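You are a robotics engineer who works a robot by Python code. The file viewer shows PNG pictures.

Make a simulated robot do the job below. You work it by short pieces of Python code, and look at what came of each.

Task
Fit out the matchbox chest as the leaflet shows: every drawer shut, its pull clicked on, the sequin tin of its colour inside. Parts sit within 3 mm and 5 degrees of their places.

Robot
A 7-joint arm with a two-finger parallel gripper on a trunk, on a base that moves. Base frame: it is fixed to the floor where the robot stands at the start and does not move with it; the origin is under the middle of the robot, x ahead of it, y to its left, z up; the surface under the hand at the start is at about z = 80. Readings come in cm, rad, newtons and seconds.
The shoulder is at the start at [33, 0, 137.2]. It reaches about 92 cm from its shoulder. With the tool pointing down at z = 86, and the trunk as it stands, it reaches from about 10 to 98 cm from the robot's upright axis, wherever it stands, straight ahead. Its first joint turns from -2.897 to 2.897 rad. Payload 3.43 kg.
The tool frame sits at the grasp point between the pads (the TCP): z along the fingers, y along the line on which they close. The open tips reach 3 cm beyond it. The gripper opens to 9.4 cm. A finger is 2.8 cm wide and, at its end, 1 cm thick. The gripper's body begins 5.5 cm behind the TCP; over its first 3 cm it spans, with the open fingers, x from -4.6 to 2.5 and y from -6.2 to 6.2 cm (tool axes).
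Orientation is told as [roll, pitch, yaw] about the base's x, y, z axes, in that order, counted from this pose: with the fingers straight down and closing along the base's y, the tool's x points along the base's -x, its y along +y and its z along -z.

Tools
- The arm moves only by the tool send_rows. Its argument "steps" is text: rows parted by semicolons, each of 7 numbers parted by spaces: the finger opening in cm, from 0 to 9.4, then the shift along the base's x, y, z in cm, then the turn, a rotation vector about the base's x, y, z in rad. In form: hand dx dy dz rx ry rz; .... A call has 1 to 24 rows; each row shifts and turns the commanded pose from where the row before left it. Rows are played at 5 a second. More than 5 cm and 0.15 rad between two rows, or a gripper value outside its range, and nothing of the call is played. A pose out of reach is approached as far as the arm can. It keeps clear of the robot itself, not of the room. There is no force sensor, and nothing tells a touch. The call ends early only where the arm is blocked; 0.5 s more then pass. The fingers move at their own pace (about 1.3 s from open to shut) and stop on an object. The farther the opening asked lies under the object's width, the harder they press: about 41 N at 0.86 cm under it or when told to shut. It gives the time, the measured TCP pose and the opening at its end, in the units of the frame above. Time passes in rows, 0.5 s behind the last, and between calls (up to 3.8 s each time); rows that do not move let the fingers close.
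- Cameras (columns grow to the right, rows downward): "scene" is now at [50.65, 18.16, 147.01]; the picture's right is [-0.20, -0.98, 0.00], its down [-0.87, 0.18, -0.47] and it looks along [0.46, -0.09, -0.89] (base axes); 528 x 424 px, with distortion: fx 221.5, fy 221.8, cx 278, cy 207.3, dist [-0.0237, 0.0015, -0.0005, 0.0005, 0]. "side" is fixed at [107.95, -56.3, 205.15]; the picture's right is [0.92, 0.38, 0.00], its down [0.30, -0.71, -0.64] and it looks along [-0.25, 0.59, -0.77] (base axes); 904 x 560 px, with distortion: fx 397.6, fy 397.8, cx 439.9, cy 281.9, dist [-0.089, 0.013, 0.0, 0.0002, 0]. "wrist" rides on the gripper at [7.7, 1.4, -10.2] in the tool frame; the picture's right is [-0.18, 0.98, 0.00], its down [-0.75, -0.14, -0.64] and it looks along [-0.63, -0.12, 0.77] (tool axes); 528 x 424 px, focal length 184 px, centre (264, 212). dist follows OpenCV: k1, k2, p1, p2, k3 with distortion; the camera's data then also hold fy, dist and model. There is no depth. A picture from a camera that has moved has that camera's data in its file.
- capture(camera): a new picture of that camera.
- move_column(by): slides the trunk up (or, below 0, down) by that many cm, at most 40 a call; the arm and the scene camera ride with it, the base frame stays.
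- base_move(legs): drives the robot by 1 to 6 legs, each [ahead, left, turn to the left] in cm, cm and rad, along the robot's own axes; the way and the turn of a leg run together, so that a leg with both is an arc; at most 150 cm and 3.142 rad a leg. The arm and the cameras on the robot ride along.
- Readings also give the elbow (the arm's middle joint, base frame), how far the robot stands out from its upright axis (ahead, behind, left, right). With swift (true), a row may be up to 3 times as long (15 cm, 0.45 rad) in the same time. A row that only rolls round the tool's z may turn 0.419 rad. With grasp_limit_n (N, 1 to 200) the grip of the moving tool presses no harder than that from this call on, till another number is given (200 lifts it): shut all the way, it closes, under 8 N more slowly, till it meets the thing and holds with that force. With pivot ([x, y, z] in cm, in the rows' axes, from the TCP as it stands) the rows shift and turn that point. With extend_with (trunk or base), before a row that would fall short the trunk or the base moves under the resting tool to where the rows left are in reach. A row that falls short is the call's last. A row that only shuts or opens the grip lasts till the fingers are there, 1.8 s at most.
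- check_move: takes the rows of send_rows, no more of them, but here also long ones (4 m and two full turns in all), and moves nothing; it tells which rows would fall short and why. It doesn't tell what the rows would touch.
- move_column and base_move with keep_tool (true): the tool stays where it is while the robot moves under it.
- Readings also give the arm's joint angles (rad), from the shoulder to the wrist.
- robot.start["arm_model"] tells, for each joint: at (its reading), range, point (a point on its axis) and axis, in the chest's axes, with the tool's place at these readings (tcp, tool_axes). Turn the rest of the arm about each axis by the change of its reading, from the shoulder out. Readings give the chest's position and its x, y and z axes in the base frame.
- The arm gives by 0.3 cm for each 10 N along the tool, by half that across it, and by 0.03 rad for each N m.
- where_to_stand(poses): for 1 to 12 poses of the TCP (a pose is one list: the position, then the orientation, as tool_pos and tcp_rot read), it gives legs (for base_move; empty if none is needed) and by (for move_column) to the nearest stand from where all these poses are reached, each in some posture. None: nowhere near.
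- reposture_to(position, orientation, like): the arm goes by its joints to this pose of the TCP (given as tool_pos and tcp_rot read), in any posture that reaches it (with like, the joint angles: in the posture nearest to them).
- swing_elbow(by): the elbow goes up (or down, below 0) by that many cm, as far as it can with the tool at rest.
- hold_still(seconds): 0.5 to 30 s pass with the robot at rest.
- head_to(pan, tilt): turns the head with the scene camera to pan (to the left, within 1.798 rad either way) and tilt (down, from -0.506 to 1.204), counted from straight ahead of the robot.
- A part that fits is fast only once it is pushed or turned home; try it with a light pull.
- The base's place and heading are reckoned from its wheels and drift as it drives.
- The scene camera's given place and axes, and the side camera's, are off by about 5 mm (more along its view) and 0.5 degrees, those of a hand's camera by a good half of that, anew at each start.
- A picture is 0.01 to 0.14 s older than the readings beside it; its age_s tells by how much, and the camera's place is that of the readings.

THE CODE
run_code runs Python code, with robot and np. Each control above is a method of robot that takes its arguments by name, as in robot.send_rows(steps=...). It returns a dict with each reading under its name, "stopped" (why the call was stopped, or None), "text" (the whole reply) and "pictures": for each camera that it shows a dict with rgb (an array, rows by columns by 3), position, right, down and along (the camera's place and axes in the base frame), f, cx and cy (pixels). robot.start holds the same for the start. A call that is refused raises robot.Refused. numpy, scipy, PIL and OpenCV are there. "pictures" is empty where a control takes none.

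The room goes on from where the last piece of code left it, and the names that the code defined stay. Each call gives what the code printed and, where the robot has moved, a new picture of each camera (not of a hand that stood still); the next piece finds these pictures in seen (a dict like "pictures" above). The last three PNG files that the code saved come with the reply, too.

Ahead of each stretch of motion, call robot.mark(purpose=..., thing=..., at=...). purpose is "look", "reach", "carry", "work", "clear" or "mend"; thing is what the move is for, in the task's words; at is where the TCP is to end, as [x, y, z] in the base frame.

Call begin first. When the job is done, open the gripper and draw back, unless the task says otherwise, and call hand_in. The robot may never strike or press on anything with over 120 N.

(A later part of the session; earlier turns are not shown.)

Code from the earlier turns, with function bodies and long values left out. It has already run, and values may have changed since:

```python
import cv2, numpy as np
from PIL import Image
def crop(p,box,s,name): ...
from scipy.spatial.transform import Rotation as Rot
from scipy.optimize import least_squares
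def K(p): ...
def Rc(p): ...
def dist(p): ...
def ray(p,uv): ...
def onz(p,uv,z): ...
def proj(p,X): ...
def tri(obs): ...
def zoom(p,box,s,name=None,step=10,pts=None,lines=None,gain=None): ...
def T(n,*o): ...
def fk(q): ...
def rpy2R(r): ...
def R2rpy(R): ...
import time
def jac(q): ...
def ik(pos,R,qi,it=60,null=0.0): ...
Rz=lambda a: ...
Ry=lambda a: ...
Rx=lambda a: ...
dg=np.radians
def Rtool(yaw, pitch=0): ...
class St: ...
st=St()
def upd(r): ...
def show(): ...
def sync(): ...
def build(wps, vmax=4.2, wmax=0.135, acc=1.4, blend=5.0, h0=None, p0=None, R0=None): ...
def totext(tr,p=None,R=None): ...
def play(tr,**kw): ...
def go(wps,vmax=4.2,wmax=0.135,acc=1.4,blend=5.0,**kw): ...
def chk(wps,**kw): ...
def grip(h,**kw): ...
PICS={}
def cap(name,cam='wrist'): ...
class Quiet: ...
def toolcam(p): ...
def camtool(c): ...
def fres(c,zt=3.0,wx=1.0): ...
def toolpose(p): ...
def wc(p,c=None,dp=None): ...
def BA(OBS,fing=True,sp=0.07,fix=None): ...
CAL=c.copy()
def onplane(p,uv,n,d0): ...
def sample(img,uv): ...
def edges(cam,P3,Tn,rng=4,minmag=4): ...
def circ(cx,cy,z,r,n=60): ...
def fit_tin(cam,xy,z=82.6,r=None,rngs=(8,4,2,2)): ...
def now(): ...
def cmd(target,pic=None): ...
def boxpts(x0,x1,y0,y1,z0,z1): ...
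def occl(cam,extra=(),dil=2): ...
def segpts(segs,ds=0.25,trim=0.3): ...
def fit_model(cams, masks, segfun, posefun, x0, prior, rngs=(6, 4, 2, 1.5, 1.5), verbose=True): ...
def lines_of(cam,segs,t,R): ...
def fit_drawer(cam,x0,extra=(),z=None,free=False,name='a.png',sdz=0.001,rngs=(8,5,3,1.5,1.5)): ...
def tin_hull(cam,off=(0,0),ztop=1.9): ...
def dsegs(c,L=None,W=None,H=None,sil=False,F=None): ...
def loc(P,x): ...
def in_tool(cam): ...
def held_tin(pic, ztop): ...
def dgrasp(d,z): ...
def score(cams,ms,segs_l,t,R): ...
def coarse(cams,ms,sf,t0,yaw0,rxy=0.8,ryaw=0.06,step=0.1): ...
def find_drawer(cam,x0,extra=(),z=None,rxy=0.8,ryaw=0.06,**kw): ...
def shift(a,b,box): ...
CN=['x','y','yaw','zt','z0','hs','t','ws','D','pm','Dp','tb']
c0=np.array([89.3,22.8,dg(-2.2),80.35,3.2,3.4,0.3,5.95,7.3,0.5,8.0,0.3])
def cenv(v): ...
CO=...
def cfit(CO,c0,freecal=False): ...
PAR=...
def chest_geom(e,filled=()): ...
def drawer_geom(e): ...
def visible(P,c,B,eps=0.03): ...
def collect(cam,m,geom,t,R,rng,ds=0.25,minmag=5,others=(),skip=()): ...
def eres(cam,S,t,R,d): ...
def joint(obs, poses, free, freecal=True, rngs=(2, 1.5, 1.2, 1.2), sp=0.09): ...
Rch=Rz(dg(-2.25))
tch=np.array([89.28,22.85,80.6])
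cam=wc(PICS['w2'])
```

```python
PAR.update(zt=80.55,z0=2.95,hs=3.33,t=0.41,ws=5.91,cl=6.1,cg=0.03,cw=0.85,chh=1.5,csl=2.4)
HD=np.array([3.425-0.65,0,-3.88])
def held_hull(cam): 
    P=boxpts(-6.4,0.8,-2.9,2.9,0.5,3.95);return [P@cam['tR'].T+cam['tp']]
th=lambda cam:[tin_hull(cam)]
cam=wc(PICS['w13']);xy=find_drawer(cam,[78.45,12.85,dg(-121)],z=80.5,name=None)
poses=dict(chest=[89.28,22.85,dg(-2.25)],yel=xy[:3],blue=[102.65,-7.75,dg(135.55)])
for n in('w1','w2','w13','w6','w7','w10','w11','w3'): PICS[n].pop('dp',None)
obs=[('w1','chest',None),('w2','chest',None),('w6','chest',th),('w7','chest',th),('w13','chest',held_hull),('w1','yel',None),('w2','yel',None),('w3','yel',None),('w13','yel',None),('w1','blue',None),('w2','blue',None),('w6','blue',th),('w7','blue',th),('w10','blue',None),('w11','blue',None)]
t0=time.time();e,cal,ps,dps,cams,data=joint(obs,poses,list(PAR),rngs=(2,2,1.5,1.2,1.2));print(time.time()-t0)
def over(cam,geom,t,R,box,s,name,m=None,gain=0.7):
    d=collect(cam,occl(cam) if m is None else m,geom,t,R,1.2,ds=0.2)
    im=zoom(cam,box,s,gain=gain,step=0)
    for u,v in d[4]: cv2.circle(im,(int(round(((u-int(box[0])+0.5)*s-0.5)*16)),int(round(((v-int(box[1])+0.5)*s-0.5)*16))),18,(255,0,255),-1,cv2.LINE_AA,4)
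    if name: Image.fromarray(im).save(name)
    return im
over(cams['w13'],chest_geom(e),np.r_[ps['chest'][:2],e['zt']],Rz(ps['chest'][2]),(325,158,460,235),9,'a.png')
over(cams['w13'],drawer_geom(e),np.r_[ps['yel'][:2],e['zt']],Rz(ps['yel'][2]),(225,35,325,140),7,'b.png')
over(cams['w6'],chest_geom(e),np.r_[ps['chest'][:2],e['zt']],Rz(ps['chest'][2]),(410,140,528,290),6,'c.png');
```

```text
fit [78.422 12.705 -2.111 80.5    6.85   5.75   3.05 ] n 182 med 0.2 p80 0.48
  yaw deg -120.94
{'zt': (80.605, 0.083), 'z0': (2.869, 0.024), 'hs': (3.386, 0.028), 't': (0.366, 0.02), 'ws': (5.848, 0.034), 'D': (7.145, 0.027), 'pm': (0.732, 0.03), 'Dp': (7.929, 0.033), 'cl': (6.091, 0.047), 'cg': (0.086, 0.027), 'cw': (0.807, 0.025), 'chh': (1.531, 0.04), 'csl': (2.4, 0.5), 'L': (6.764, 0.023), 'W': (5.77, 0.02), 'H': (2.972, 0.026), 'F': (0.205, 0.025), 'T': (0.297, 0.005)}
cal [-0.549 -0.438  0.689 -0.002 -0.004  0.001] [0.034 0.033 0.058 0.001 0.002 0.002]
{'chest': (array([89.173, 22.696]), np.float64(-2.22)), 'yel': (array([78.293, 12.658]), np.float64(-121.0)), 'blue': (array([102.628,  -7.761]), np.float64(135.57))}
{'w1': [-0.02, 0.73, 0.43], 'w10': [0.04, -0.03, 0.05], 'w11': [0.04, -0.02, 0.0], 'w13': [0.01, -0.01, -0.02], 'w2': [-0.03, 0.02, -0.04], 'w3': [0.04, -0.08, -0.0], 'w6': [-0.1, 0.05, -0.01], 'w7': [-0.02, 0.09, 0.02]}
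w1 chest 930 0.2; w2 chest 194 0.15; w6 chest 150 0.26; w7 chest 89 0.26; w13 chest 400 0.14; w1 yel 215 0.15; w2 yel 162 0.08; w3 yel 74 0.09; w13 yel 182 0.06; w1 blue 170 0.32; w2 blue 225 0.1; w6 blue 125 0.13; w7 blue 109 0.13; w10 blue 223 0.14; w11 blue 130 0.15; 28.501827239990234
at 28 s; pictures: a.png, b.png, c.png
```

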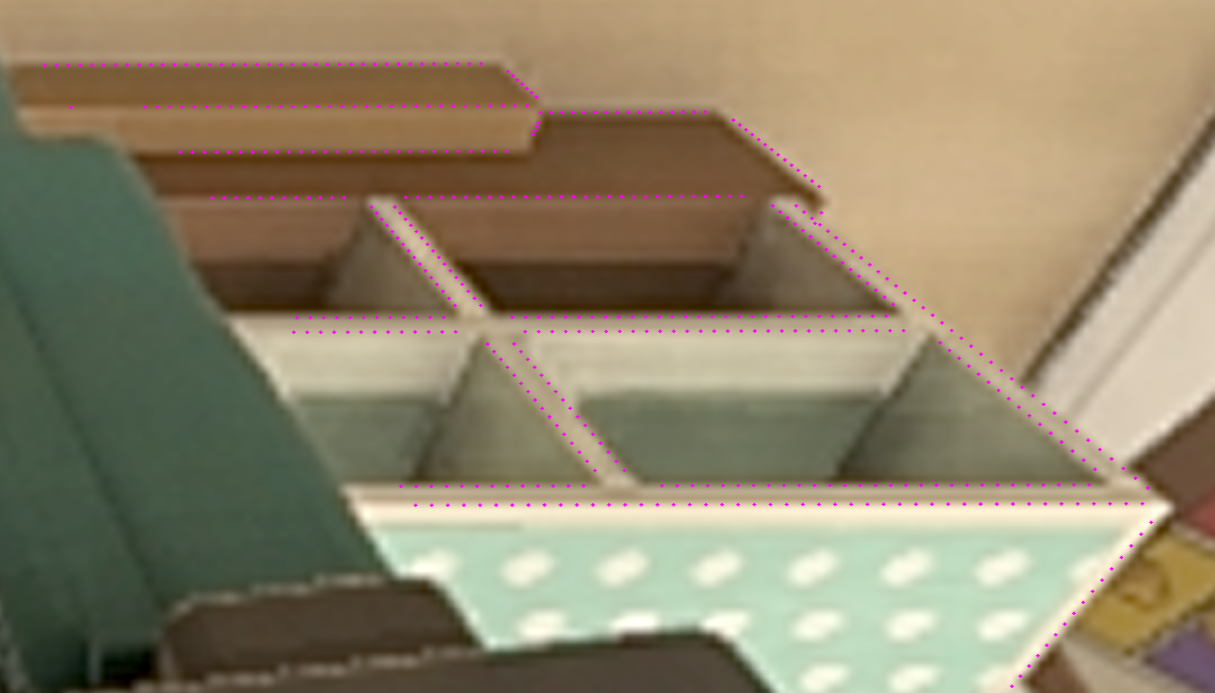

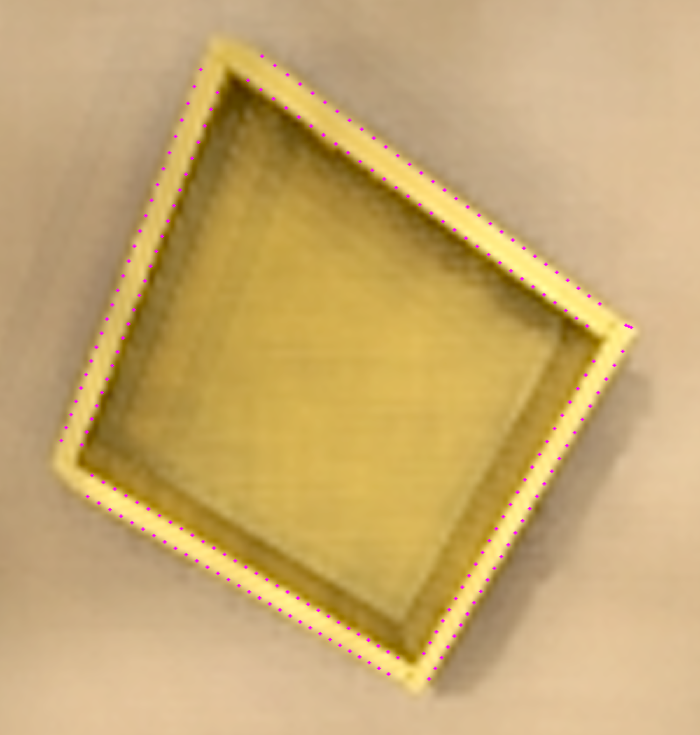

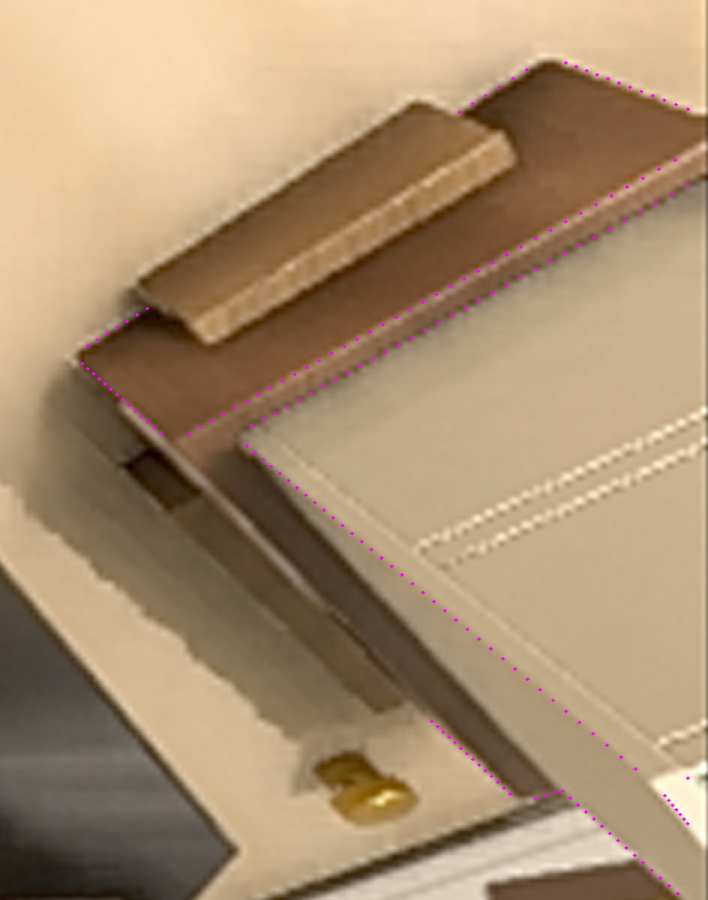

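```python
def rob(r,c=0.5): return np.sign(r)*c*np.sqrt(np.log1p((r/c)**2))
def joint(obs,poses,free,freecal=True,rngs=(2,1.5,1.2,1.2),sp=0.09,pts=(),quiet=False):
    pn=sorted({o[0] for o in obs}|{o[0] for o in pts});on=list(poses);nf=len(free)
    x=np.r_[[PAR[k] for k in free],np.zeros(6),np.concatenate([poses[o][:3] for o in on]),np.concatenate([PICS[n].get('dp',np.zeros(6)) for n in pn])];x0=x.copy()
    def unp(x):
        e=dict(PAR);e.update(zip(free,x[:nf]));cal=CAL+x[nf:nf+6];ps=dict(zip(on,x[nf+6:nf+6+3*len(on)].reshape(-1,3)));dp=x[nf+6+3*len(on):].reshape(-1,6)
        return e,cal,ps,dp,{n:wc(PICS[n],cal,dp[i]) for i,n in enumerate(pn)},{'c':chest_geom(e),'d':drawer_geom(e)}
    kind=lambda o:'c' if o.startswith('chest') else 'd'
    for rng in rngs:
        e,cal,ps,dp,cams,g=unp(x);data=[]
        for n,o,ex in obs:
            data.append(collect(cams[n],occl(cams[n],ex(cams[n]) if ex else ()),g[kind(o)],np.r_[ps[o][:2],e['zt']],Rz(ps[o][2]),rng))
        def f(x):
            e,cal,ps,dp,cams,g=unp(x)
            r=[rob(eres(cams[n],g[kind(o)][0],np.r_[ps[o][:2],e['zt']],Rz(ps[o][2]),d))/0.7 for (n,o,_),d in zip(obs,data)]
            if pts:
                E=dict(e);E['hw']=1.5*e['ws']+2*e['t'];E['z1']=e['z0']+e['hs'];E['z2']=E['z1']+e['t'];E['z3']=E['z2']+e['hs'];E['z4']=E['z3']+e['t'];E['tb']=0.3
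                r+=[rob(proj(cams[n],Rz(ps['chest'][2])@np.array(eval(ex,{},E),float)+np.r_[ps['chest'][:2],e['zt']])[0]-[u,v],0.7)/0.35 for n,ex,u,v in pts]
            return np.r_[np.concatenate(r),(dp[:,:3]/sp).ravel(),(dp[:,3:]/0.0015).ravel(),fres(cal,3,0.97)/0.4,x[nf:nf+3]/(0.3 if freecal else 1e-4),(cal[3:]/0.005 if freecal else x[nf+3:nf+6]/1e-5),(x[:nf]-x0[:nf])/0.5]
        s=least_squares(f,x,x_scale='jac',max_nfev=12);x=s.x
    e,cal,ps,dp,cams,g=unp(x);sd=np.sqrt(np.diag(np.linalg.inv(s.jac.T@s.jac)))
    print({k:(round(float(e[k]),3),round(float(b),3)) for k,b in zip(free,sd)});print('cal',cal,sd[nf:nf+6]);print({k:(np.round(v[:2],3),round(np.degrees(v[2]),2)) for k,v in ps.items()});print(dict(zip(pn,np.round(dp[:,:3],2).tolist())))
    for (n,o,_),d in zip(obs,data):
        r=eres(cams[n],g[kind(o)][0],np.r_[ps[o][:2],e['zt']],Rz(ps[o][2]),d)
        if len(r): print(n,o,len(r),round(np.median(np.abs(r)),2),end='; ')
    return e,cal,ps,dict(zip(pn,dp)),cams,data
PAR.update(L=6.78,H=2.98,F=0.21,T=0.297,chh=1.53,cw=0.8,cg=0.08,D=7.12)
obs2=[o for o in obs if o[0]!='w1']
e,cal,ps,dps,cams,data=joint(obs2,poses,list(PAR),rngs=(2,1.5,1.2,1.2),pts=CO)
over(cams['w13'],chest_geom(e),np.r_[ps['chest'][:2],e['zt']],Rz(ps['chest'][2]),(325,158,460,235),9,'a.png')
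over(cams['w2'],chest_geom(e),np.r_[ps['chest'][:2],e['zt']],Rz(ps['chest'][2]),(235,200,335,250),9,'b.png');
```

```text
{'zt': (80.592, 0.057), 'z0': (2.871, 0.017), 'hs': (3.354, 0.013), 't': (0.395, 0.01), 'ws': (5.889, 0.022), 'D': (7.133, 0.022), 'pm': (0.657, 0.019), 'Dp': (7.916, 0.024), 'cl': (6.128, 0.043), 'cg': (0.071, 0.032), 'cw': (0.818, 0.027), 'chh': (1.524, 0.037), 'csl': (2.4, 0.5), 'L': (6.77, 0.017), 'W': (5.776, 0.015), 'H': (2.989, 0.022), 'F': (0.212, 0.019), 'T': (0.297, 0.005)}
cal [-0.55  -0.442  0.664 -0.001 -0.005  0.001] [0.026 0.023 0.033 0.001 0.001 0.002]
{'chest': (array([89.194, 22.774]), np.float64(-2.24)), 'yel': (array([78.285, 12.671]), np.float64(-120.88)), 'blue': (array([102.635,  -7.787]), np.float64(135.55))}
{'w1': [0.04, 0.05, -0.01], 'w10': [0.05, -0.05, 0.05], 'w11': [0.05, -0.04, -0.0], 'w13': [-0.06, -0.01, -0.0], 'w2': [-0.03, 0.02, -0.02], 'w3': [0.03, -0.05, -0.0], 'w6': [-0.08, 0.03, -0.02], 'w7': [-0.01, 0.06, 0.01]}
w2 chest 196 0.12; w6 chest 149 0.27; w7 chest 89 0.26; w13 chest 410 0.14; w2 yel 163 0.07; w3 yel 78 0.1; w13 yel 182 0.06; w2 blue 222 0.1; w6 blue 125 0.12; w7 blue 109 0.13; w10 blue 223 0.14; w11 blue 131 0.14;
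at 28 s; pictures: a.png, b.png
```

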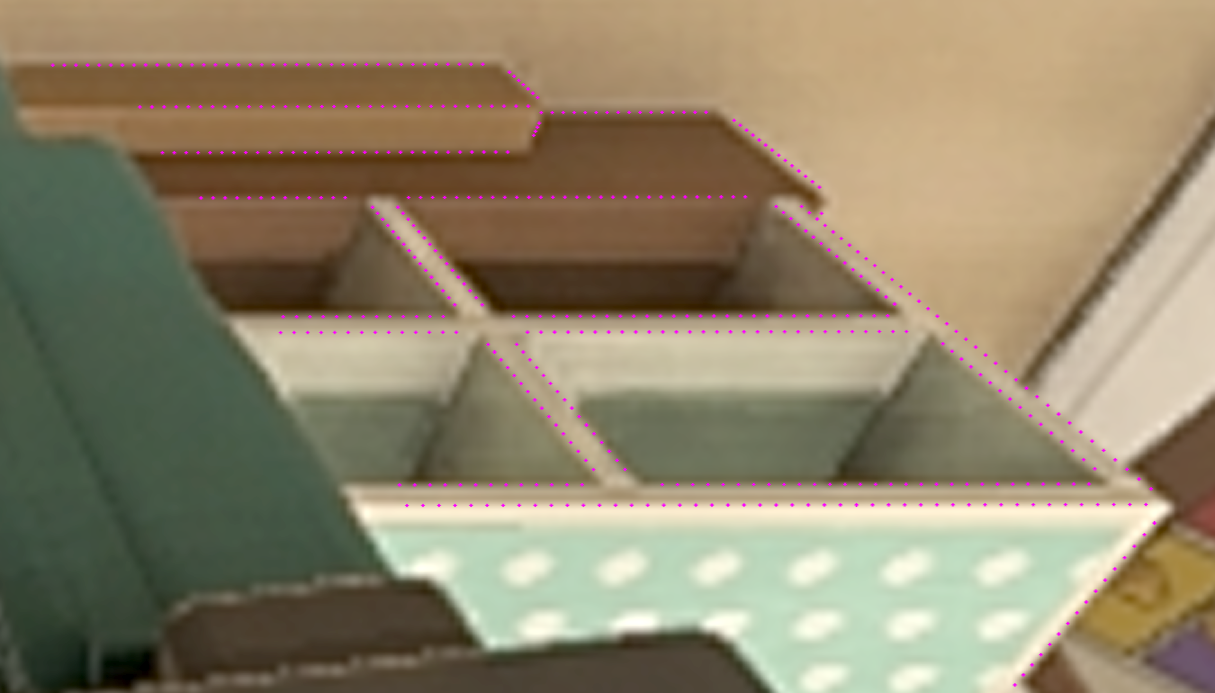

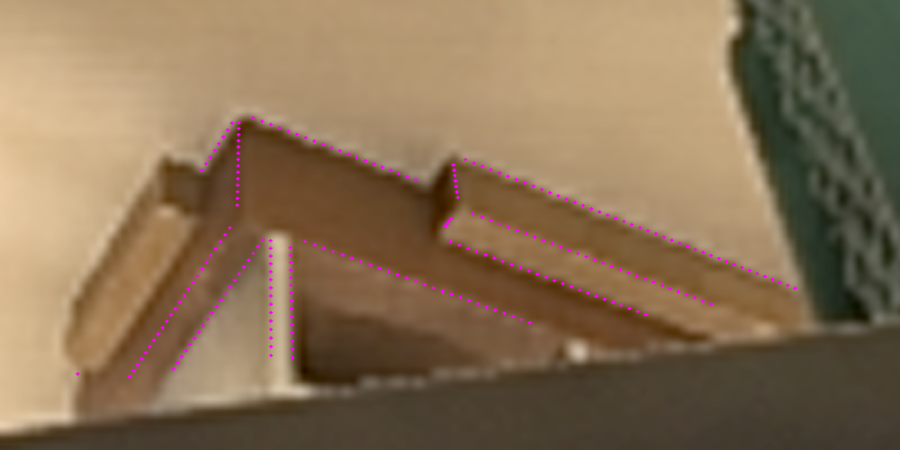

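```python
PAR.update(e);CAL=cal.copy();CH=np.r_[ps['chest']];ZT=PAR['zt'];DL,DW,DH,DF,DT=[PAR[k] for k in('L','W','H','F','T')]
for n,d in dps.items(): PICS[n]['dp']=d
def fit6(cam,geom,t0,R0,sd,mask=None,rngs=(2,1.5,1.2,1.2),others=(),skip=(),minmag=5,quiet=False):
    # sd: prior for shift (in the object's axes) and turn (object's axes)
    m=occl(cam) if mask is None else mask;x=np.zeros(6);sd=np.array(sd,float)
    pf=lambda x:(t0+R0@x[:3],R0@Rot.from_rotvec(x[3:]).as_matrix())
    for rng in rngs:
        d=collect(cam,m,geom,*pf(x),rng,ds=0.2,minmag=minmag,others=others,skip=skip)
        s=least_squares(lambda v:np.r_[rob(eres(cam,geom[0],*pf(v),d))/0.7,v/sd],x,x_scale=sd);x=s.x
    r=eres(cam,geom[0],*pf(x),d);cov=np.sqrt(np.diag(np.linalg.inv(s.jac.T@s.jac)))
    if not quiet: print('  fit6 d',x[:3],np.degrees(x[3:]),'sd',cov[:3],np.degrees(cov[3:]),'n',len(r),'med',np.round(np.median(np.abs(r)),2) if len(r) else None)
    return pf(x)
def occl_body(cam):
    m=np.zeros(cam['rgb'].shape[:2],np.uint8);cv2.fillPoly(m,[np.array([[0,424],[100,322],[135,255],[404,224],[452,280],[528,380],[528,424]])],1);return m>0
def occl_held(cam):
    m=occl(cam,dil=0)|occl_body(cam);return m
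F0=np.diag([-1.,1,-1])
def fit_held(pic,init=(2.7,0,-3.8),name='a.png',sd=(0.3,0.1,0.3,0.004,0.02,0.01)):
    cam=wc(pic);Ru=cam['tR']@F0;g=drawer_geom(PAR);m=occl_held(cam);t0=cam['tp']+Ru@np.array(init)
    S=g[0];P,Tn,I=segpts(S);v=visible(P,Ru.T@(cam['position']-t0),g[1]);best=(-1,)
    for dx in np.arange(-0.5,0.51,0.05):
        s=score([cam],[m],[(P[v],Tn[v])],t0+Ru@[dx,0,0],Ru)
        if s>best[0]: best=(s,dx)
    t,R=fit6(cam,g,t0+Ru@[best[1],0,0],Ru,sd,m,rngs=(1.5,1.2,1.2,1.2),minmag=3)
    th_,Rh=Ru.T@(t-cam['tp']),Ru.T@R
    print('  held',th_,np.degrees(Rot.from_matrix(Rh).as_rotvec()),'back bottom',th_+Rh@[DL/2,0,0],'front bottom',th_+Rh@[-DL/2,0,0])
    if name: over(cam,g,t,R,(215,150,325,255),8,name,m,gain=0.6)
    return th_,Rh
cam=wc(PICS['w11']);print('w11 tcp over table',cam['tp'][2]-ZT)
for n in('w11','w12','w13'): hb=fit_held(PICS[n],(2.7,0,-3.83))
fit_held(PICS['w13'],(2.7,0,-3.83),name=None,sd=(0.3,0.1,0.3,0.004,0.001,0.01))
```

```text
w11 tcp over table 3.8326621555517164
  fit6 d [ 0.037 -0.026  0.006] [ 0.017 -0.221 -0.066] sd [0.019 0.011 0.022] [0.206 0.263 0.18 ] n 192 med 0.15
  held [ 2.537 -0.026 -3.824] [ 0.017 -0.221 -0.066] back bottom [ 5.922 -0.03  -3.811] front bottom [-0.848 -0.022 -3.837]
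  fit6 d [-0.058  0.003  0.082] [ 0.011 -0.082  0.178] sd [0.024 0.012 0.029] [0.217 0.277 0.244] n 139 med 0.17
  held [ 2.692  0.003 -3.748] [ 0.011 -0.082  0.178] back bottom [ 6.077  0.013 -3.744] front bottom [-0.693 -0.008 -3.753]
  fit6 d [-0.029 -0.     0.064] [-0.017 -0.186  0.421] sd [0.021 0.012 0.029] [0.216 0.236 0.229] n 140 med 0.14
  held [ 2.721 -0.    -3.766] [-0.017 -0.186  0.421] back bottom [ 6.106  0.025 -3.755] front bottom [-0.664 -0.025 -3.777]
  fit6 d [-0.038 -0.002  0.058] [-0.016 -0.007  0.431] sd [0.018 0.012 0.027] [0.215 0.056 0.227] n 142 med 0.13
  held [ 2.712 -0.002 -3.772] [-0.016 -0.007  0.431] back bottom [ 6.097  0.024 -3.772] front bottom [-0.673 -0.027 -3.773]
at 28 s; pictures: a.png
```

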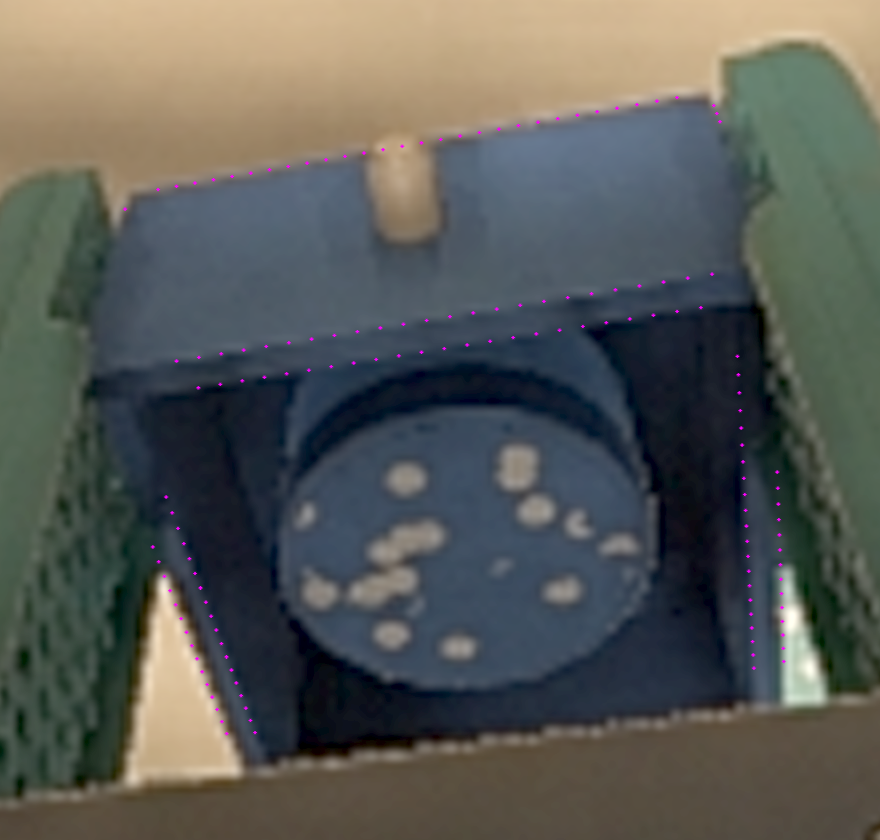

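```python
def cw(p,CH_=None):
    c=CH if CH_ is None else CH_; return np.r_[c[:2],ZT]+Rz(c[2])@np.array(p,float)
def slot(row,col): # col 0 left .. 2 right; returns y, floor z in the chest's frame
    return (1-col)*(PAR['ws']+PAR['t']),PAR['z0']+row*(PAR['hs']+PAR['t'])
def rel_chest(pic,extra=(),name='a.png',box=(140,120,528,290),sc=3.6,CH_=None,others=(),search=0.0,sdz=0.15,skip=()):
    c=CH if CH_ is None else CH_;cam=wc(pic);g=chest_geom(PAR);m=occl(cam,extra);t0=np.r_[c[:2],ZT];R0=Rz(c[2])
    if search:
        P,Tn,I=segpts(g[0],0.4);v=visible(P,R0.T@(cam['position']-t0),g[1])&((P@R0.T+t0-cam['position'])@cam['along']>3)
        for (B2,t2,R2) in others: v&=visible((P@R0.T+t0-t2)@R2,R2.T@(cam['position']-t2),B2,-0.06)
        best=(-1,)
        for a in ((-0.015,0,0.015) if search>0.5 else (0,)):
          for dx in np.arange(-search,search+.01,0.1):
            for dy in np.arange(-search,search+.01,0.1):
                s=score([cam],[m],[(P[v],Tn[v])],t0+[dx,dy,0],Rz(a)@R0)
                if s>best[0]: best=(s,t0+[dx,dy,0],Rz(a)@R0)
        t0,R0=best[1:];print('  coarse',t0[:2]-c[:2])
    t,R=fit6(cam,g,t0,R0,[0.25,0.25,sdz,0.002,0.002,0.01 if search>0.5 else 0.004],m,others=others,rngs=(1.5,1.5,1.2,1.2),skip=skip)
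    if name: over(cam,g,t,R,box,sc,name,m)
    tp=R.T@(cam['tp']-t);Rr=R.T@cam['tR']
    print('  chest at',t,round(np.degrees(np.arctan2(R[1,0],R[0,0])),2),'tcp in chest',tp,'rpy',np.degrees(R2rpy(Rr)))
    return tp,Rr,t,R
ys,zs=slot(0,0);Rch=Rtool(CH[2]-dg(0.2))
off=st.p-wc(PICS['w13'])['tp'];print(off)
robot.mark(purpose='carry',thing='blue drawer',at=list(cw([-6.7,ys,zs+3.98])))
w=[(cw([-9.0,1,13])+off,Rch,0,6),(cw([-8.6,ys,zs+4.3])+off,Rch,0,1.5),(cw([-6.8,ys,zs+3.98])+off,Rch,0)]
go(w,vmax=3.2,acc=1.0)
cap('w14');cam=wc(PICS['w14'])
hb=fit_held(PICS['w14'],(2.7,0,-3.8),name=None)
tp,Rr,_,_=rel_chest(PICS['w14'],held_hull(cam),search=0.4)
```

```text
[0.186 0.049 0.081]
t 30.9 stop None tcp [82.8  29.55 87.61] rpy [0.003, 0.001, -0.041] gap 5.76 err [-0.031  0.182  0.085] [0.003 0.001 0.002] 
  q [ 0.276  0.81  -1.803  1.805  0.785 -1.564  1.66 ] elbow [75.19, -3.85, 110.89] chest [ 48.9   -0.22 137.17] base [16.67, -0.19, -0.004]
  fit6 d [-0.051 -0.     0.061] [-0.049 -0.116  0.4  ] sd [0.022 0.012 0.029] [0.217 0.244 0.236] n 138 med 0.13
  held [ 2.699 -0.    -3.739] [-0.049 -0.116  0.4  ] back bottom [ 6.084  0.023 -3.732] front bottom [-0.686 -0.024 -3.746]
  coarse [0.2 0.1]
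  fit6 d [-0.048  0.015  0.055] [ 0.02  -0.03   0.118] sd [0.044 0.038 0.038] [0.105 0.103 0.193] n 88 med 0.19
  chest at [89.347 22.89  80.648] -2.12 tcp in chest [-6.801  6.395  6.94 ] rpy [ 0.072  0.211 -0.092]
at 31 s; pictures: scene, wrist, side, a.png
```

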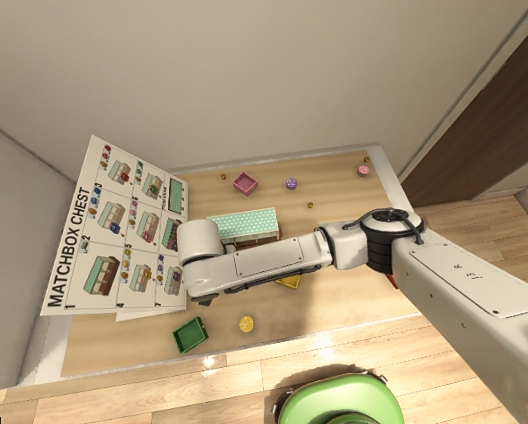

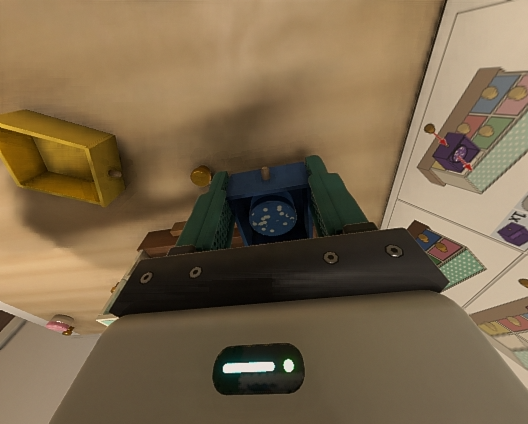

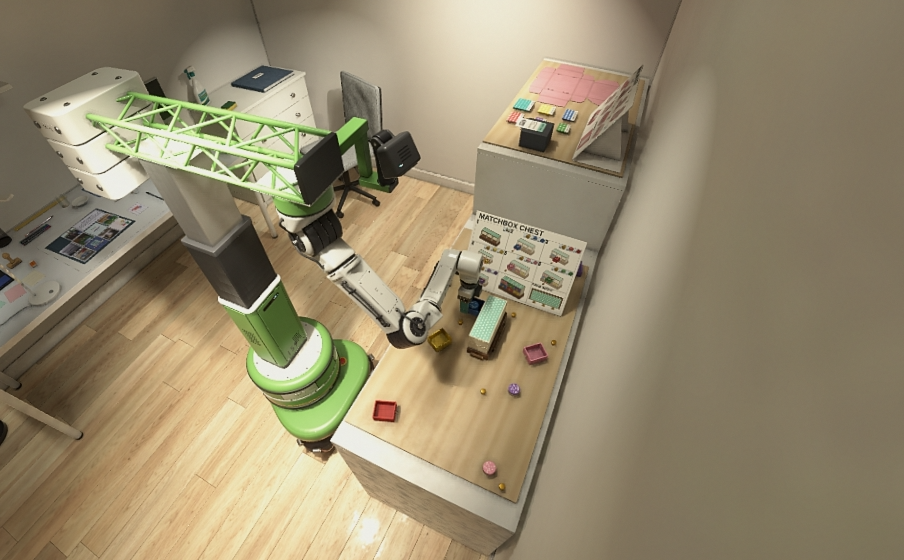

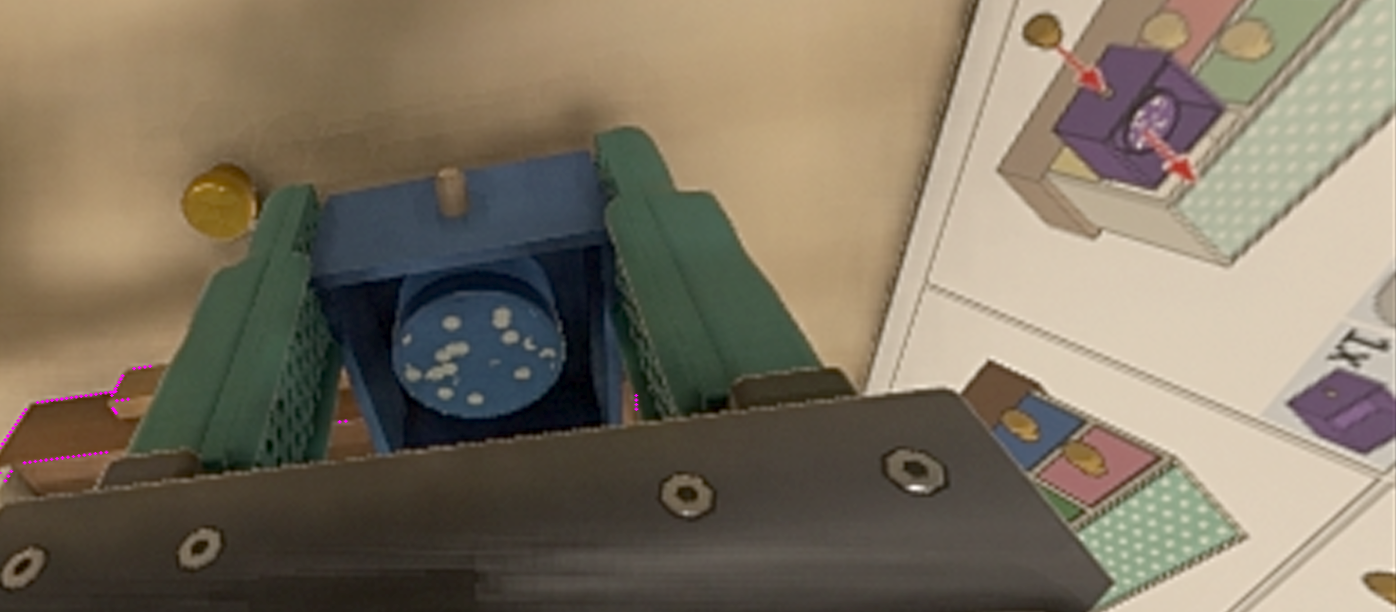

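```python
YEL=ps['yel'].copy()
def reloc(pic,objs,extra=(),rngs=(2,1.5,1.2,1.2),sp=0.2,sr=0.002,init=None):
    # objs: list of (geom,t,R); refines the picture's pose against them
    x=np.zeros(6) if init is None else np.array(init,float);sd=np.r_[[sp]*3,[sr]*3]
    for rng in rngs:
        cam=wc(pic,dp=x);m=occl(cam,extra(cam) if extra else ())
        ds=[collect(cam,m,g,t,R,rng,ds=0.2,others=[(o[0][1],o[1],o[2]) for j,o in enumerate(objs) if j!=i]) for i,(g,t,R) in enumerate(objs)]
        s=least_squares(lambda v:np.r_[np.concatenate([rob(eres(wc(pic,dp=v),g[0],t,R,d))/0.7 for (g,t,R),d in zip(objs,ds)]),v/sd],x,x_scale=sd);x=s.x
    pic['dp']=x;cam=wc(pic);cov=np.sqrt(np.diag(np.linalg.inv(s.jac.T@s.jac)))
    print('  reloc',x[:3],np.degrees(x[3:]),'sd',cov[:3],[(len(d[0]),round(float(np.median(np.abs(eres(cam,g[0],t,R,d)))),2)) for (g,t,R),d in zip(objs,ds) if len(d[0])])
    R=Rz(CH[2]);tp=R.T@(cam['tp']-np.r_[CH[:2],ZT]);Rr=R.T@cam['tR'];print('  tcp in chest',tp,'rpy',np.degrees(R2rpy(Rr)))
    return tp,Rr
def obj(kind,p): return ((chest_geom if kind=='c' else drawer_geom)(PAR),np.r_[p[:2],ZT],Rz(p[2]))
tp,Rr=reloc(PICS['w14'],[obj('c',CH),obj('d',YEL)],held_hull,init=[-0.15,-0.11,-0.05,0,0,0])
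bb=tp+Rr@F0@(hb[0]+hb[1]@[DL/2,0,0]);print('back bottom in chest',bb,'slot',ys,zs)
cam=wc(PICS['w14'])
im=over(cam,*obj('c',CH),(95,205,335,335),6,None,occl_body(cam));Image.fromarray(im).save('a.png')
over(cam,*obj('d',YEL),(0,100,140,220),6,'b.png');
```

```text
reloc [-0.205 -0.08   0.017] [ 0.125 -0.035 -0.012] sd [0.023 0.017 0.029] [(87, 0.24), (274, 0.17)]
  tcp in chest [-6.871  6.413  7.012] rpy [0.218 0.152 0.013]
back bottom in chest [-0.797  6.452  3.264] slot 6.2843135319242664 2.8712737893504285
at 31 s; pictures: a.png, b.png
```

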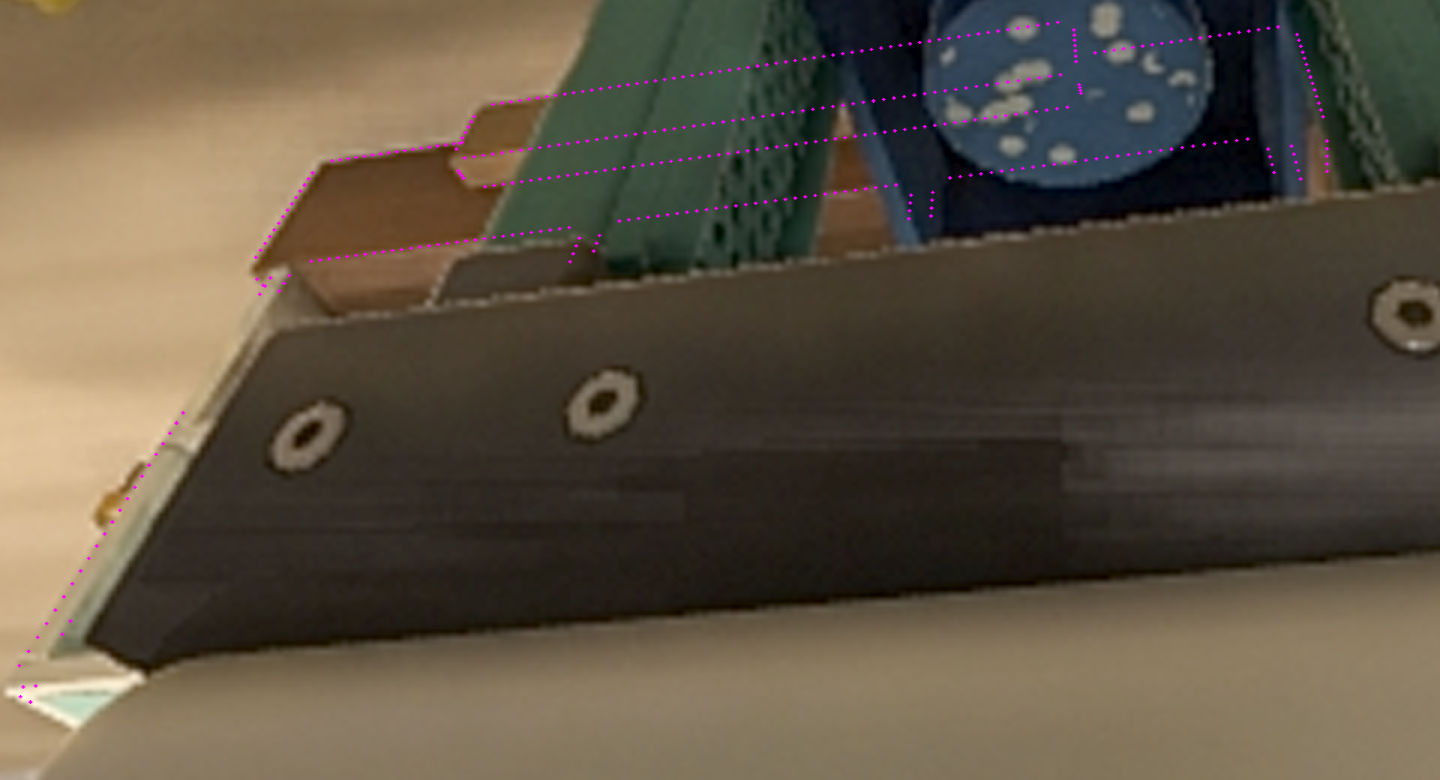

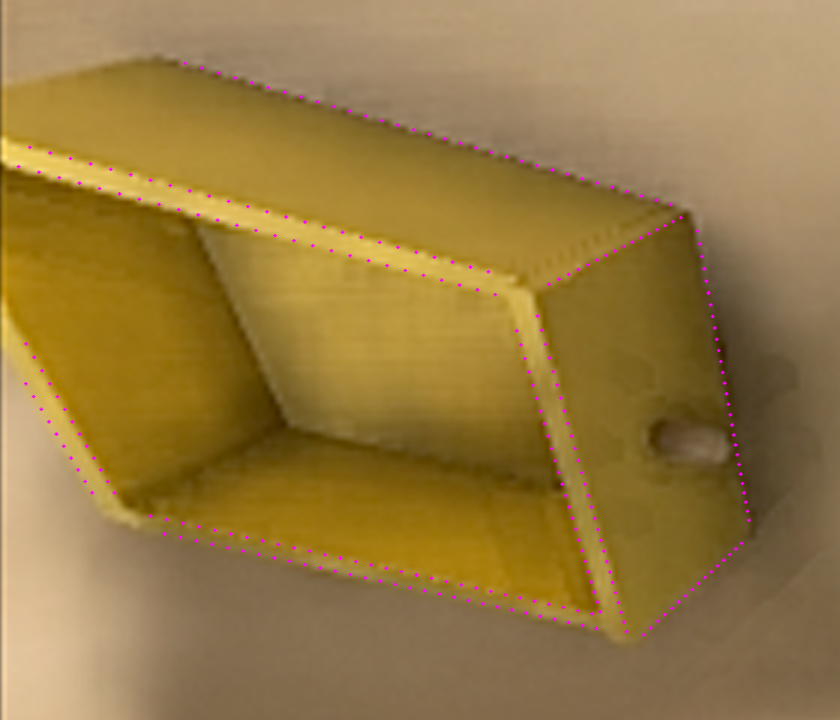

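```python
def occl(cam,extra=(),dil=2):
    m=np.zeros(cam['rgb'].shape[:2],np.uint8)
    hs=list(extra)
    if 'tR' in cam and cam.get('cam','wrist')=='wrist':
        g=cam['gap']/2;tw=lambda P:P@cam['tR'].T+cam['tp']
        for s in(-1,1):
            hs.append(tw(boxpts(-1.4,1.4,s*g,s*(g+0.98),0,3.05)));hs.append(tw(boxpts(-1.4,1.4,s*g,s*(g+1.45),-5.5,0.3)));hs.append(tw(boxpts(-1.5,1.6,s*(g+0.2),s*(g+1.6),-5.5,-3.9)))
        cv2.fillPoly(m,[np.array([[48,424],[100,338],[119,318],[108,311],[140,259],[404,228],[449,281],[441,292],[528,395],[528,424]])],1)
    for h in hs: cv2.fillConvexPoly(m,cv2.convexHull(np.round(proj(cam,h)).astype(np.int32)),1)
    return cv2.dilate(m,np.ones((2*dil+1,2*dil+1),np.uint8))>0
CO+=[('w14','0,-hw,z4',95,319.8),('w14','0,-hw-pm,0',148.5,231.3),('w14','0,-hw-pm,z0',136.3,249.7),('w14','0,-hw+t,z3',102.7,314)]
obs3=obs2+[('w14','chest',held_hull),('w14','yel',None)]
poses=dict(chest=CH,yel=YEL,blue=ps['blue'])
e,cal,ps,dps,cams,data=joint(obs3,poses,list(PAR),rngs=(1.5,1.2,1.2),pts=CO)
c=cams['w14'];R=Rz(ps['chest'][2]);print('\ntcp in chest',R.T@(c['tp']-np.r_[ps['chest'][:2],e['zt']]),np.degrees(R2rpy(R.T@c['tR'])))
over(c,chest_geom(e),np.r_[ps['chest'][:2],e['zt']],R,(85,205,335,335),6,'a.png');
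```

```text
{'zt': (80.598, 0.051), 'z0': (2.874, 0.015), 'hs': (3.354, 0.011), 't': (0.399, 0.009), 'ws': (5.9, 0.019), 'D': (7.133, 0.021), 'pm': (0.615, 0.016), 'Dp': (7.917, 0.023), 'cl': (6.147, 0.035), 'cg': (0.069, 0.029), 'cw': (0.817, 0.025), 'chh': (1.527, 0.032), 'csl': (2.4, 0.5), 'L': (6.777, 0.014), 'W': (5.778, 0.013), 'H': (2.985, 0.016), 'F': (0.186, 0.013), 'T': (0.297, 0.004)}
cal [-0.539 -0.439  0.667 -0.001 -0.004 -0.   ] [0.024 0.021 0.033 0.001 0.001 0.001]
{'chest': (array([89.254, 22.797]), np.float64(-2.34)), 'yel': (array([78.331, 12.699]), np.float64(-120.96)), 'blue': (array([102.645,  -7.782]), np.float64(135.47))}
{'w1': [0.02, 0.05, -0.01], 'w10': [0.07, -0.06, 0.05], 'w11': [0.07, -0.05, -0.0], 'w13': [-0.02, 0.01, 0.01], 'w14': [-0.12, -0.05, -0.01], 'w2': [0.0, 0.04, -0.03], 'w3': [0.05, -0.04, 0.01], 'w6': [-0.07, 0.03, -0.03], 'w7': [0.0, 0.07, 0.01]}
w2 chest 220 0.14; w6 chest 147 0.28; w7 chest 88 0.26; w13 chest 410 0.14; w2 yel 163 0.07; w3 yel 77 0.09; w13 yel 182 0.07; w2 blue 223 0.11; w6 blue 125 0.13; w7 blue 110 0.13; w10 blue 222 0.15; w11 blue 135 0.13; w14 chest 102 0.21; w14 yel 218 0.12; 
tcp in chest [-6.855  6.411  6.982] [0.114 0.177 0.072]
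at 31 s; pictures: a.png
```

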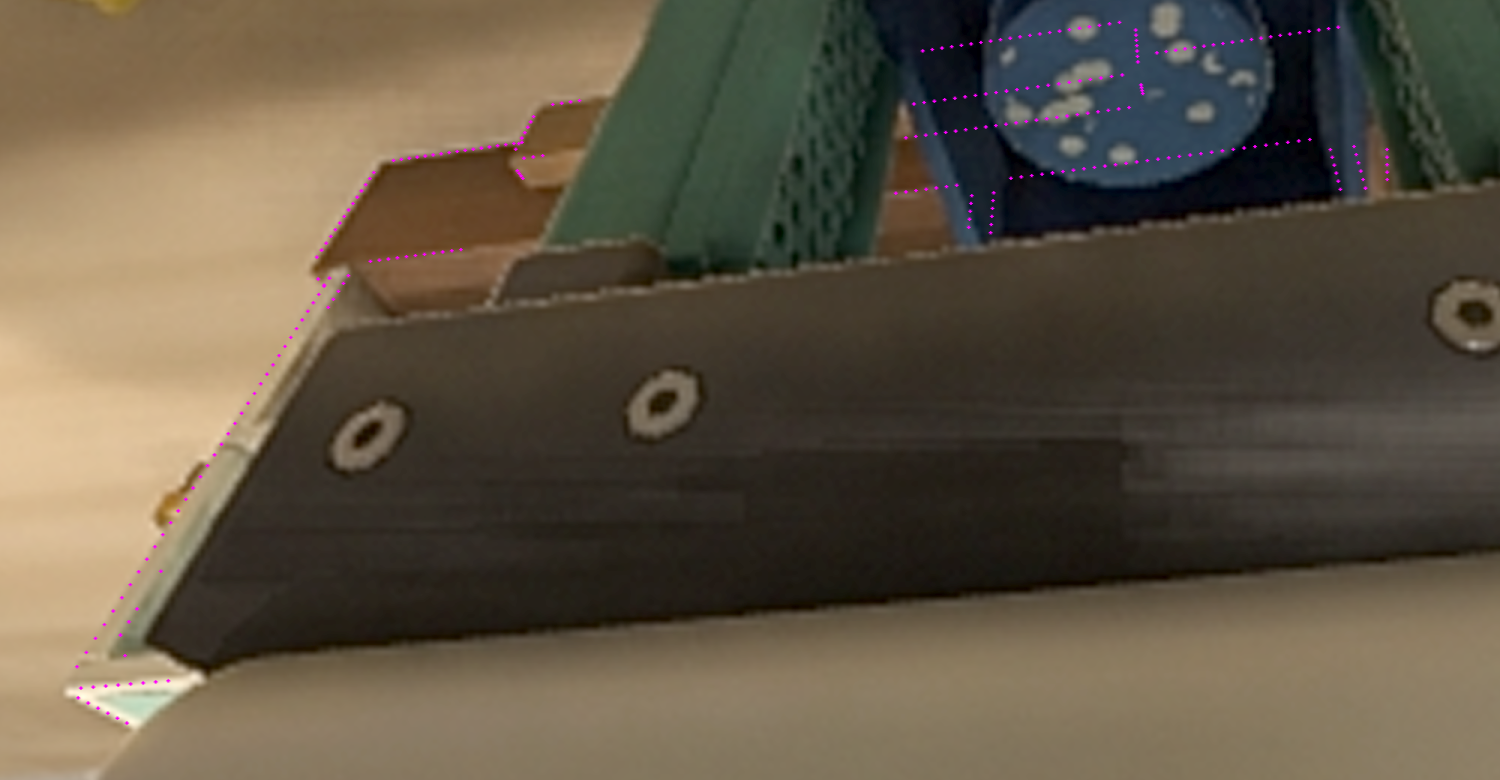

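```python
PAR.update(e);CAL=cal.copy();CH=np.r_[ps['chest']];YEL=ps['yel'].copy();ZT=PAR['zt'];DL,DW,DH,DF,DT=[PAR[k] for k in('L','W','H','F','T')]
for n,d in dps.items(): PICS[n]['dp']=d
def cv_(v): return Rz(CH[2])@np.array(v,float)
Rn_=Rz(dg(-0.4))@st.R
p0=st.p.copy()
play([(0,p0+cv_([0.2,-0.10,-0.14]),Rn_),(0,p0+cv_([0.5,-0.10,-0.14]),Rn_),(0,p0+cv_([0.85,-0.10,-0.14]),Rn_),(0,p0+cv_([1.17,-0.10,-0.14]),Rn_)])
cap('w15');cam=wc(PICS['w15'])
print('drawer shift px',shift(PICS['w14'],PICS['w15'],(250,165,285,195)),shift(PICS['w14'],PICS['w15'],(255,203,292,232)))
tp,Rr=reloc(PICS['w15'],[obj('c',CH),obj('d',YEL)],held_hull,init=[-0.1,-0.05,0,0,0,0])
over(wc(PICS['w15']),*obj('c',CH),(85,150,335,335),5,'a.png');
```

```text
t 32.1 stop None tcp [83.97 29.16 87.4 ] rpy [0.003, 0.004, -0.05] gap 5.76 err [-0.026 -0.06   0.015] [ 0.003  0.004 -0.   ] 
  q [ 0.272  0.817 -1.787  1.773  0.794 -1.552  1.639] elbow [75.45, -3.72, 111.09] chest [ 48.9   -0.21 137.17] base [16.67, -0.18, -0.004]
drawer shift px (array([-0.01,  0.1 ], dtype=float32), 0.974) (array([ 0.02, -0.  ], dtype=float32), 0.999)
  reloc [-0.095  0.108  0.02 ] [0.026 0.026 0.056] sd [0.023 0.012 0.025] [(182, 0.15), (245, 0.13)]
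  tcp in chest [-5.666  6.27   6.804] rpy [ 0.182  0.273 -0.451]
at 32 s; pictures: scene, wrist, side, a.png
```

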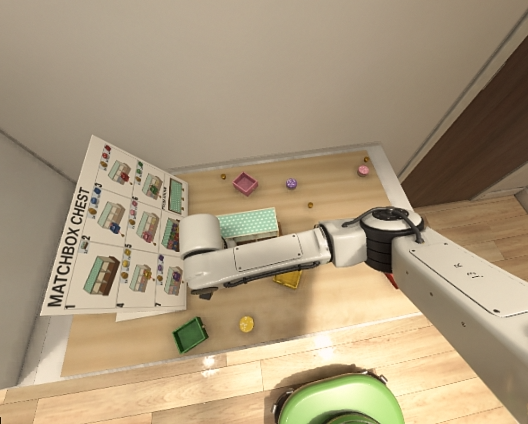

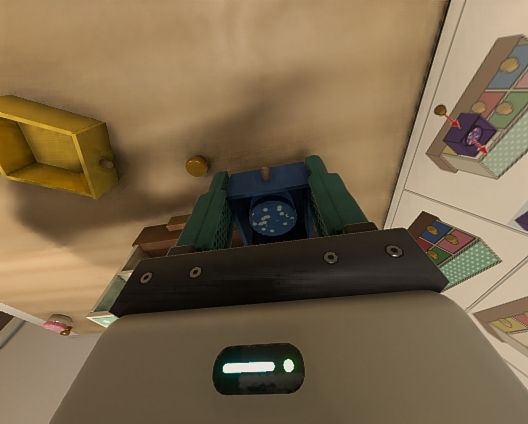

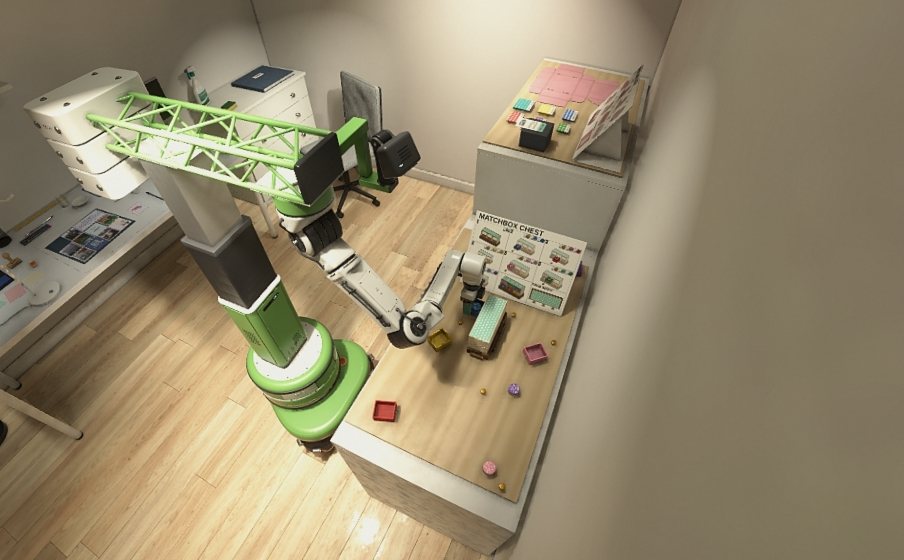

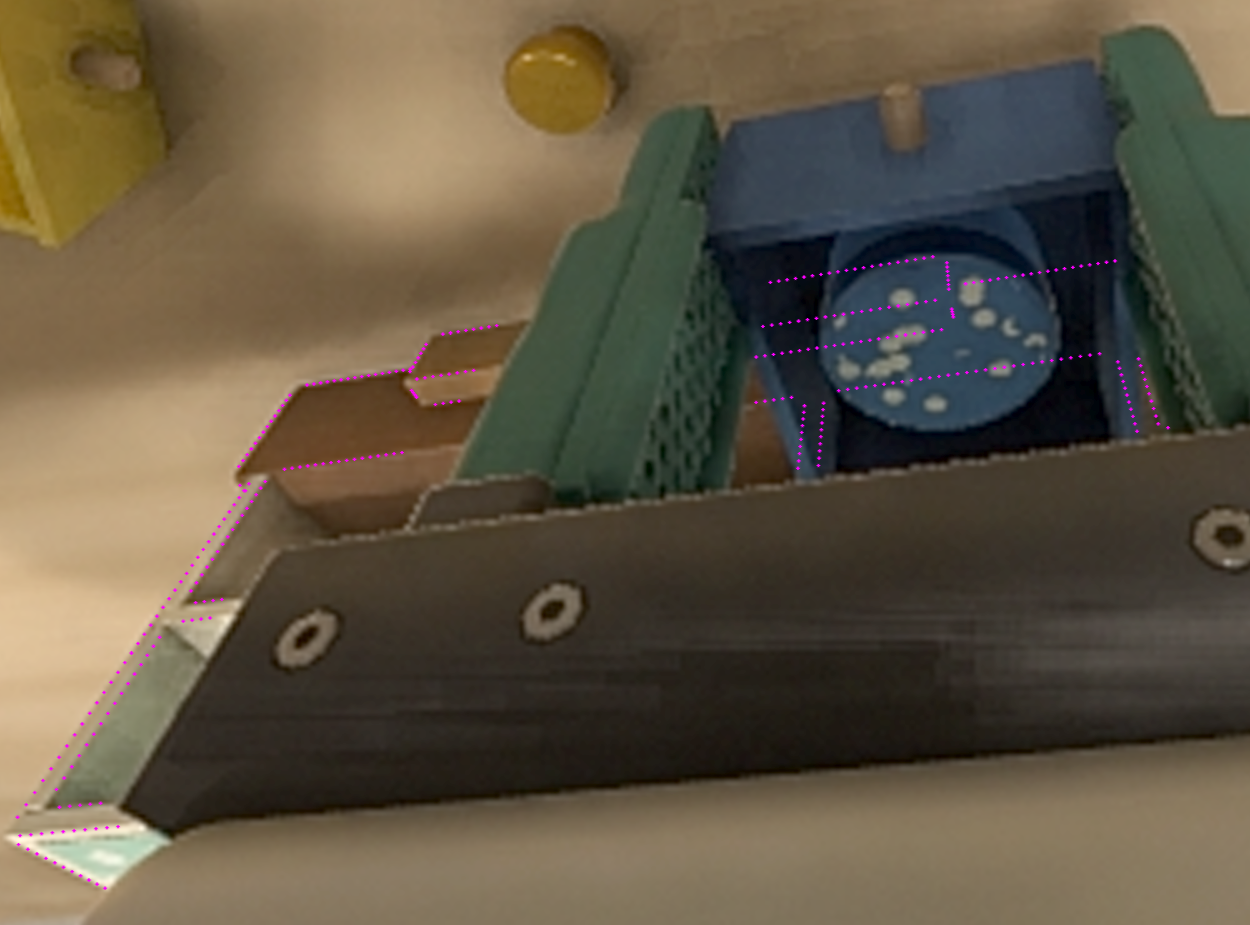

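```python
robot.mark(purpose='carry',thing='blue drawer',at=list(cw([-1.75,ys,zs+3.92])))
go([(st.p+cv_([3.9,0.02,0]),st.R,0)],vmax=0.8,acc=0.5)
cap('w16');cam=wc(PICS['w16'])
print('drawer shift px',shift(PICS['w14'],PICS['w16'],(250,165,285,195)))
tp,Rr=reloc(PICS['w16'],[obj('c',CH),obj('d',YEL)],held_hull,init=[-0.1,0.05,0,0,0,0])
over(wc(PICS['w16']),*obj('c',CH),(60,150,335,335),5,'a.png');
```

```text
t 33.8 stop None tcp [87.81 28.99 87.45] rpy [0.003, 0.004, -0.05] gap 5.76 err [-0.083 -0.091  0.065] [ 0.003  0.004 -0.   ] 
  q [ 0.234  0.859 -1.735  1.67   0.848 -1.508  1.566] elbow [76.66, -3.4, 112.39] chest [ 48.9   -0.22 137.13] base [16.67, -0.19, -0.004]
drawer shift px (array([0.16, 0.08], dtype=float32), 0.82)
  reloc [-0.029  0.058 -0.012] [-0.065 -0.026  0.13 ] sd [0.019 0.012 0.019] [(425, 0.21), (162, 0.15)]
  tcp in chest [-1.768  6.288  6.776] rpy [ 0.042  0.248 -0.465]
at 34 s; pictures: scene, wrist, side, a.png
```

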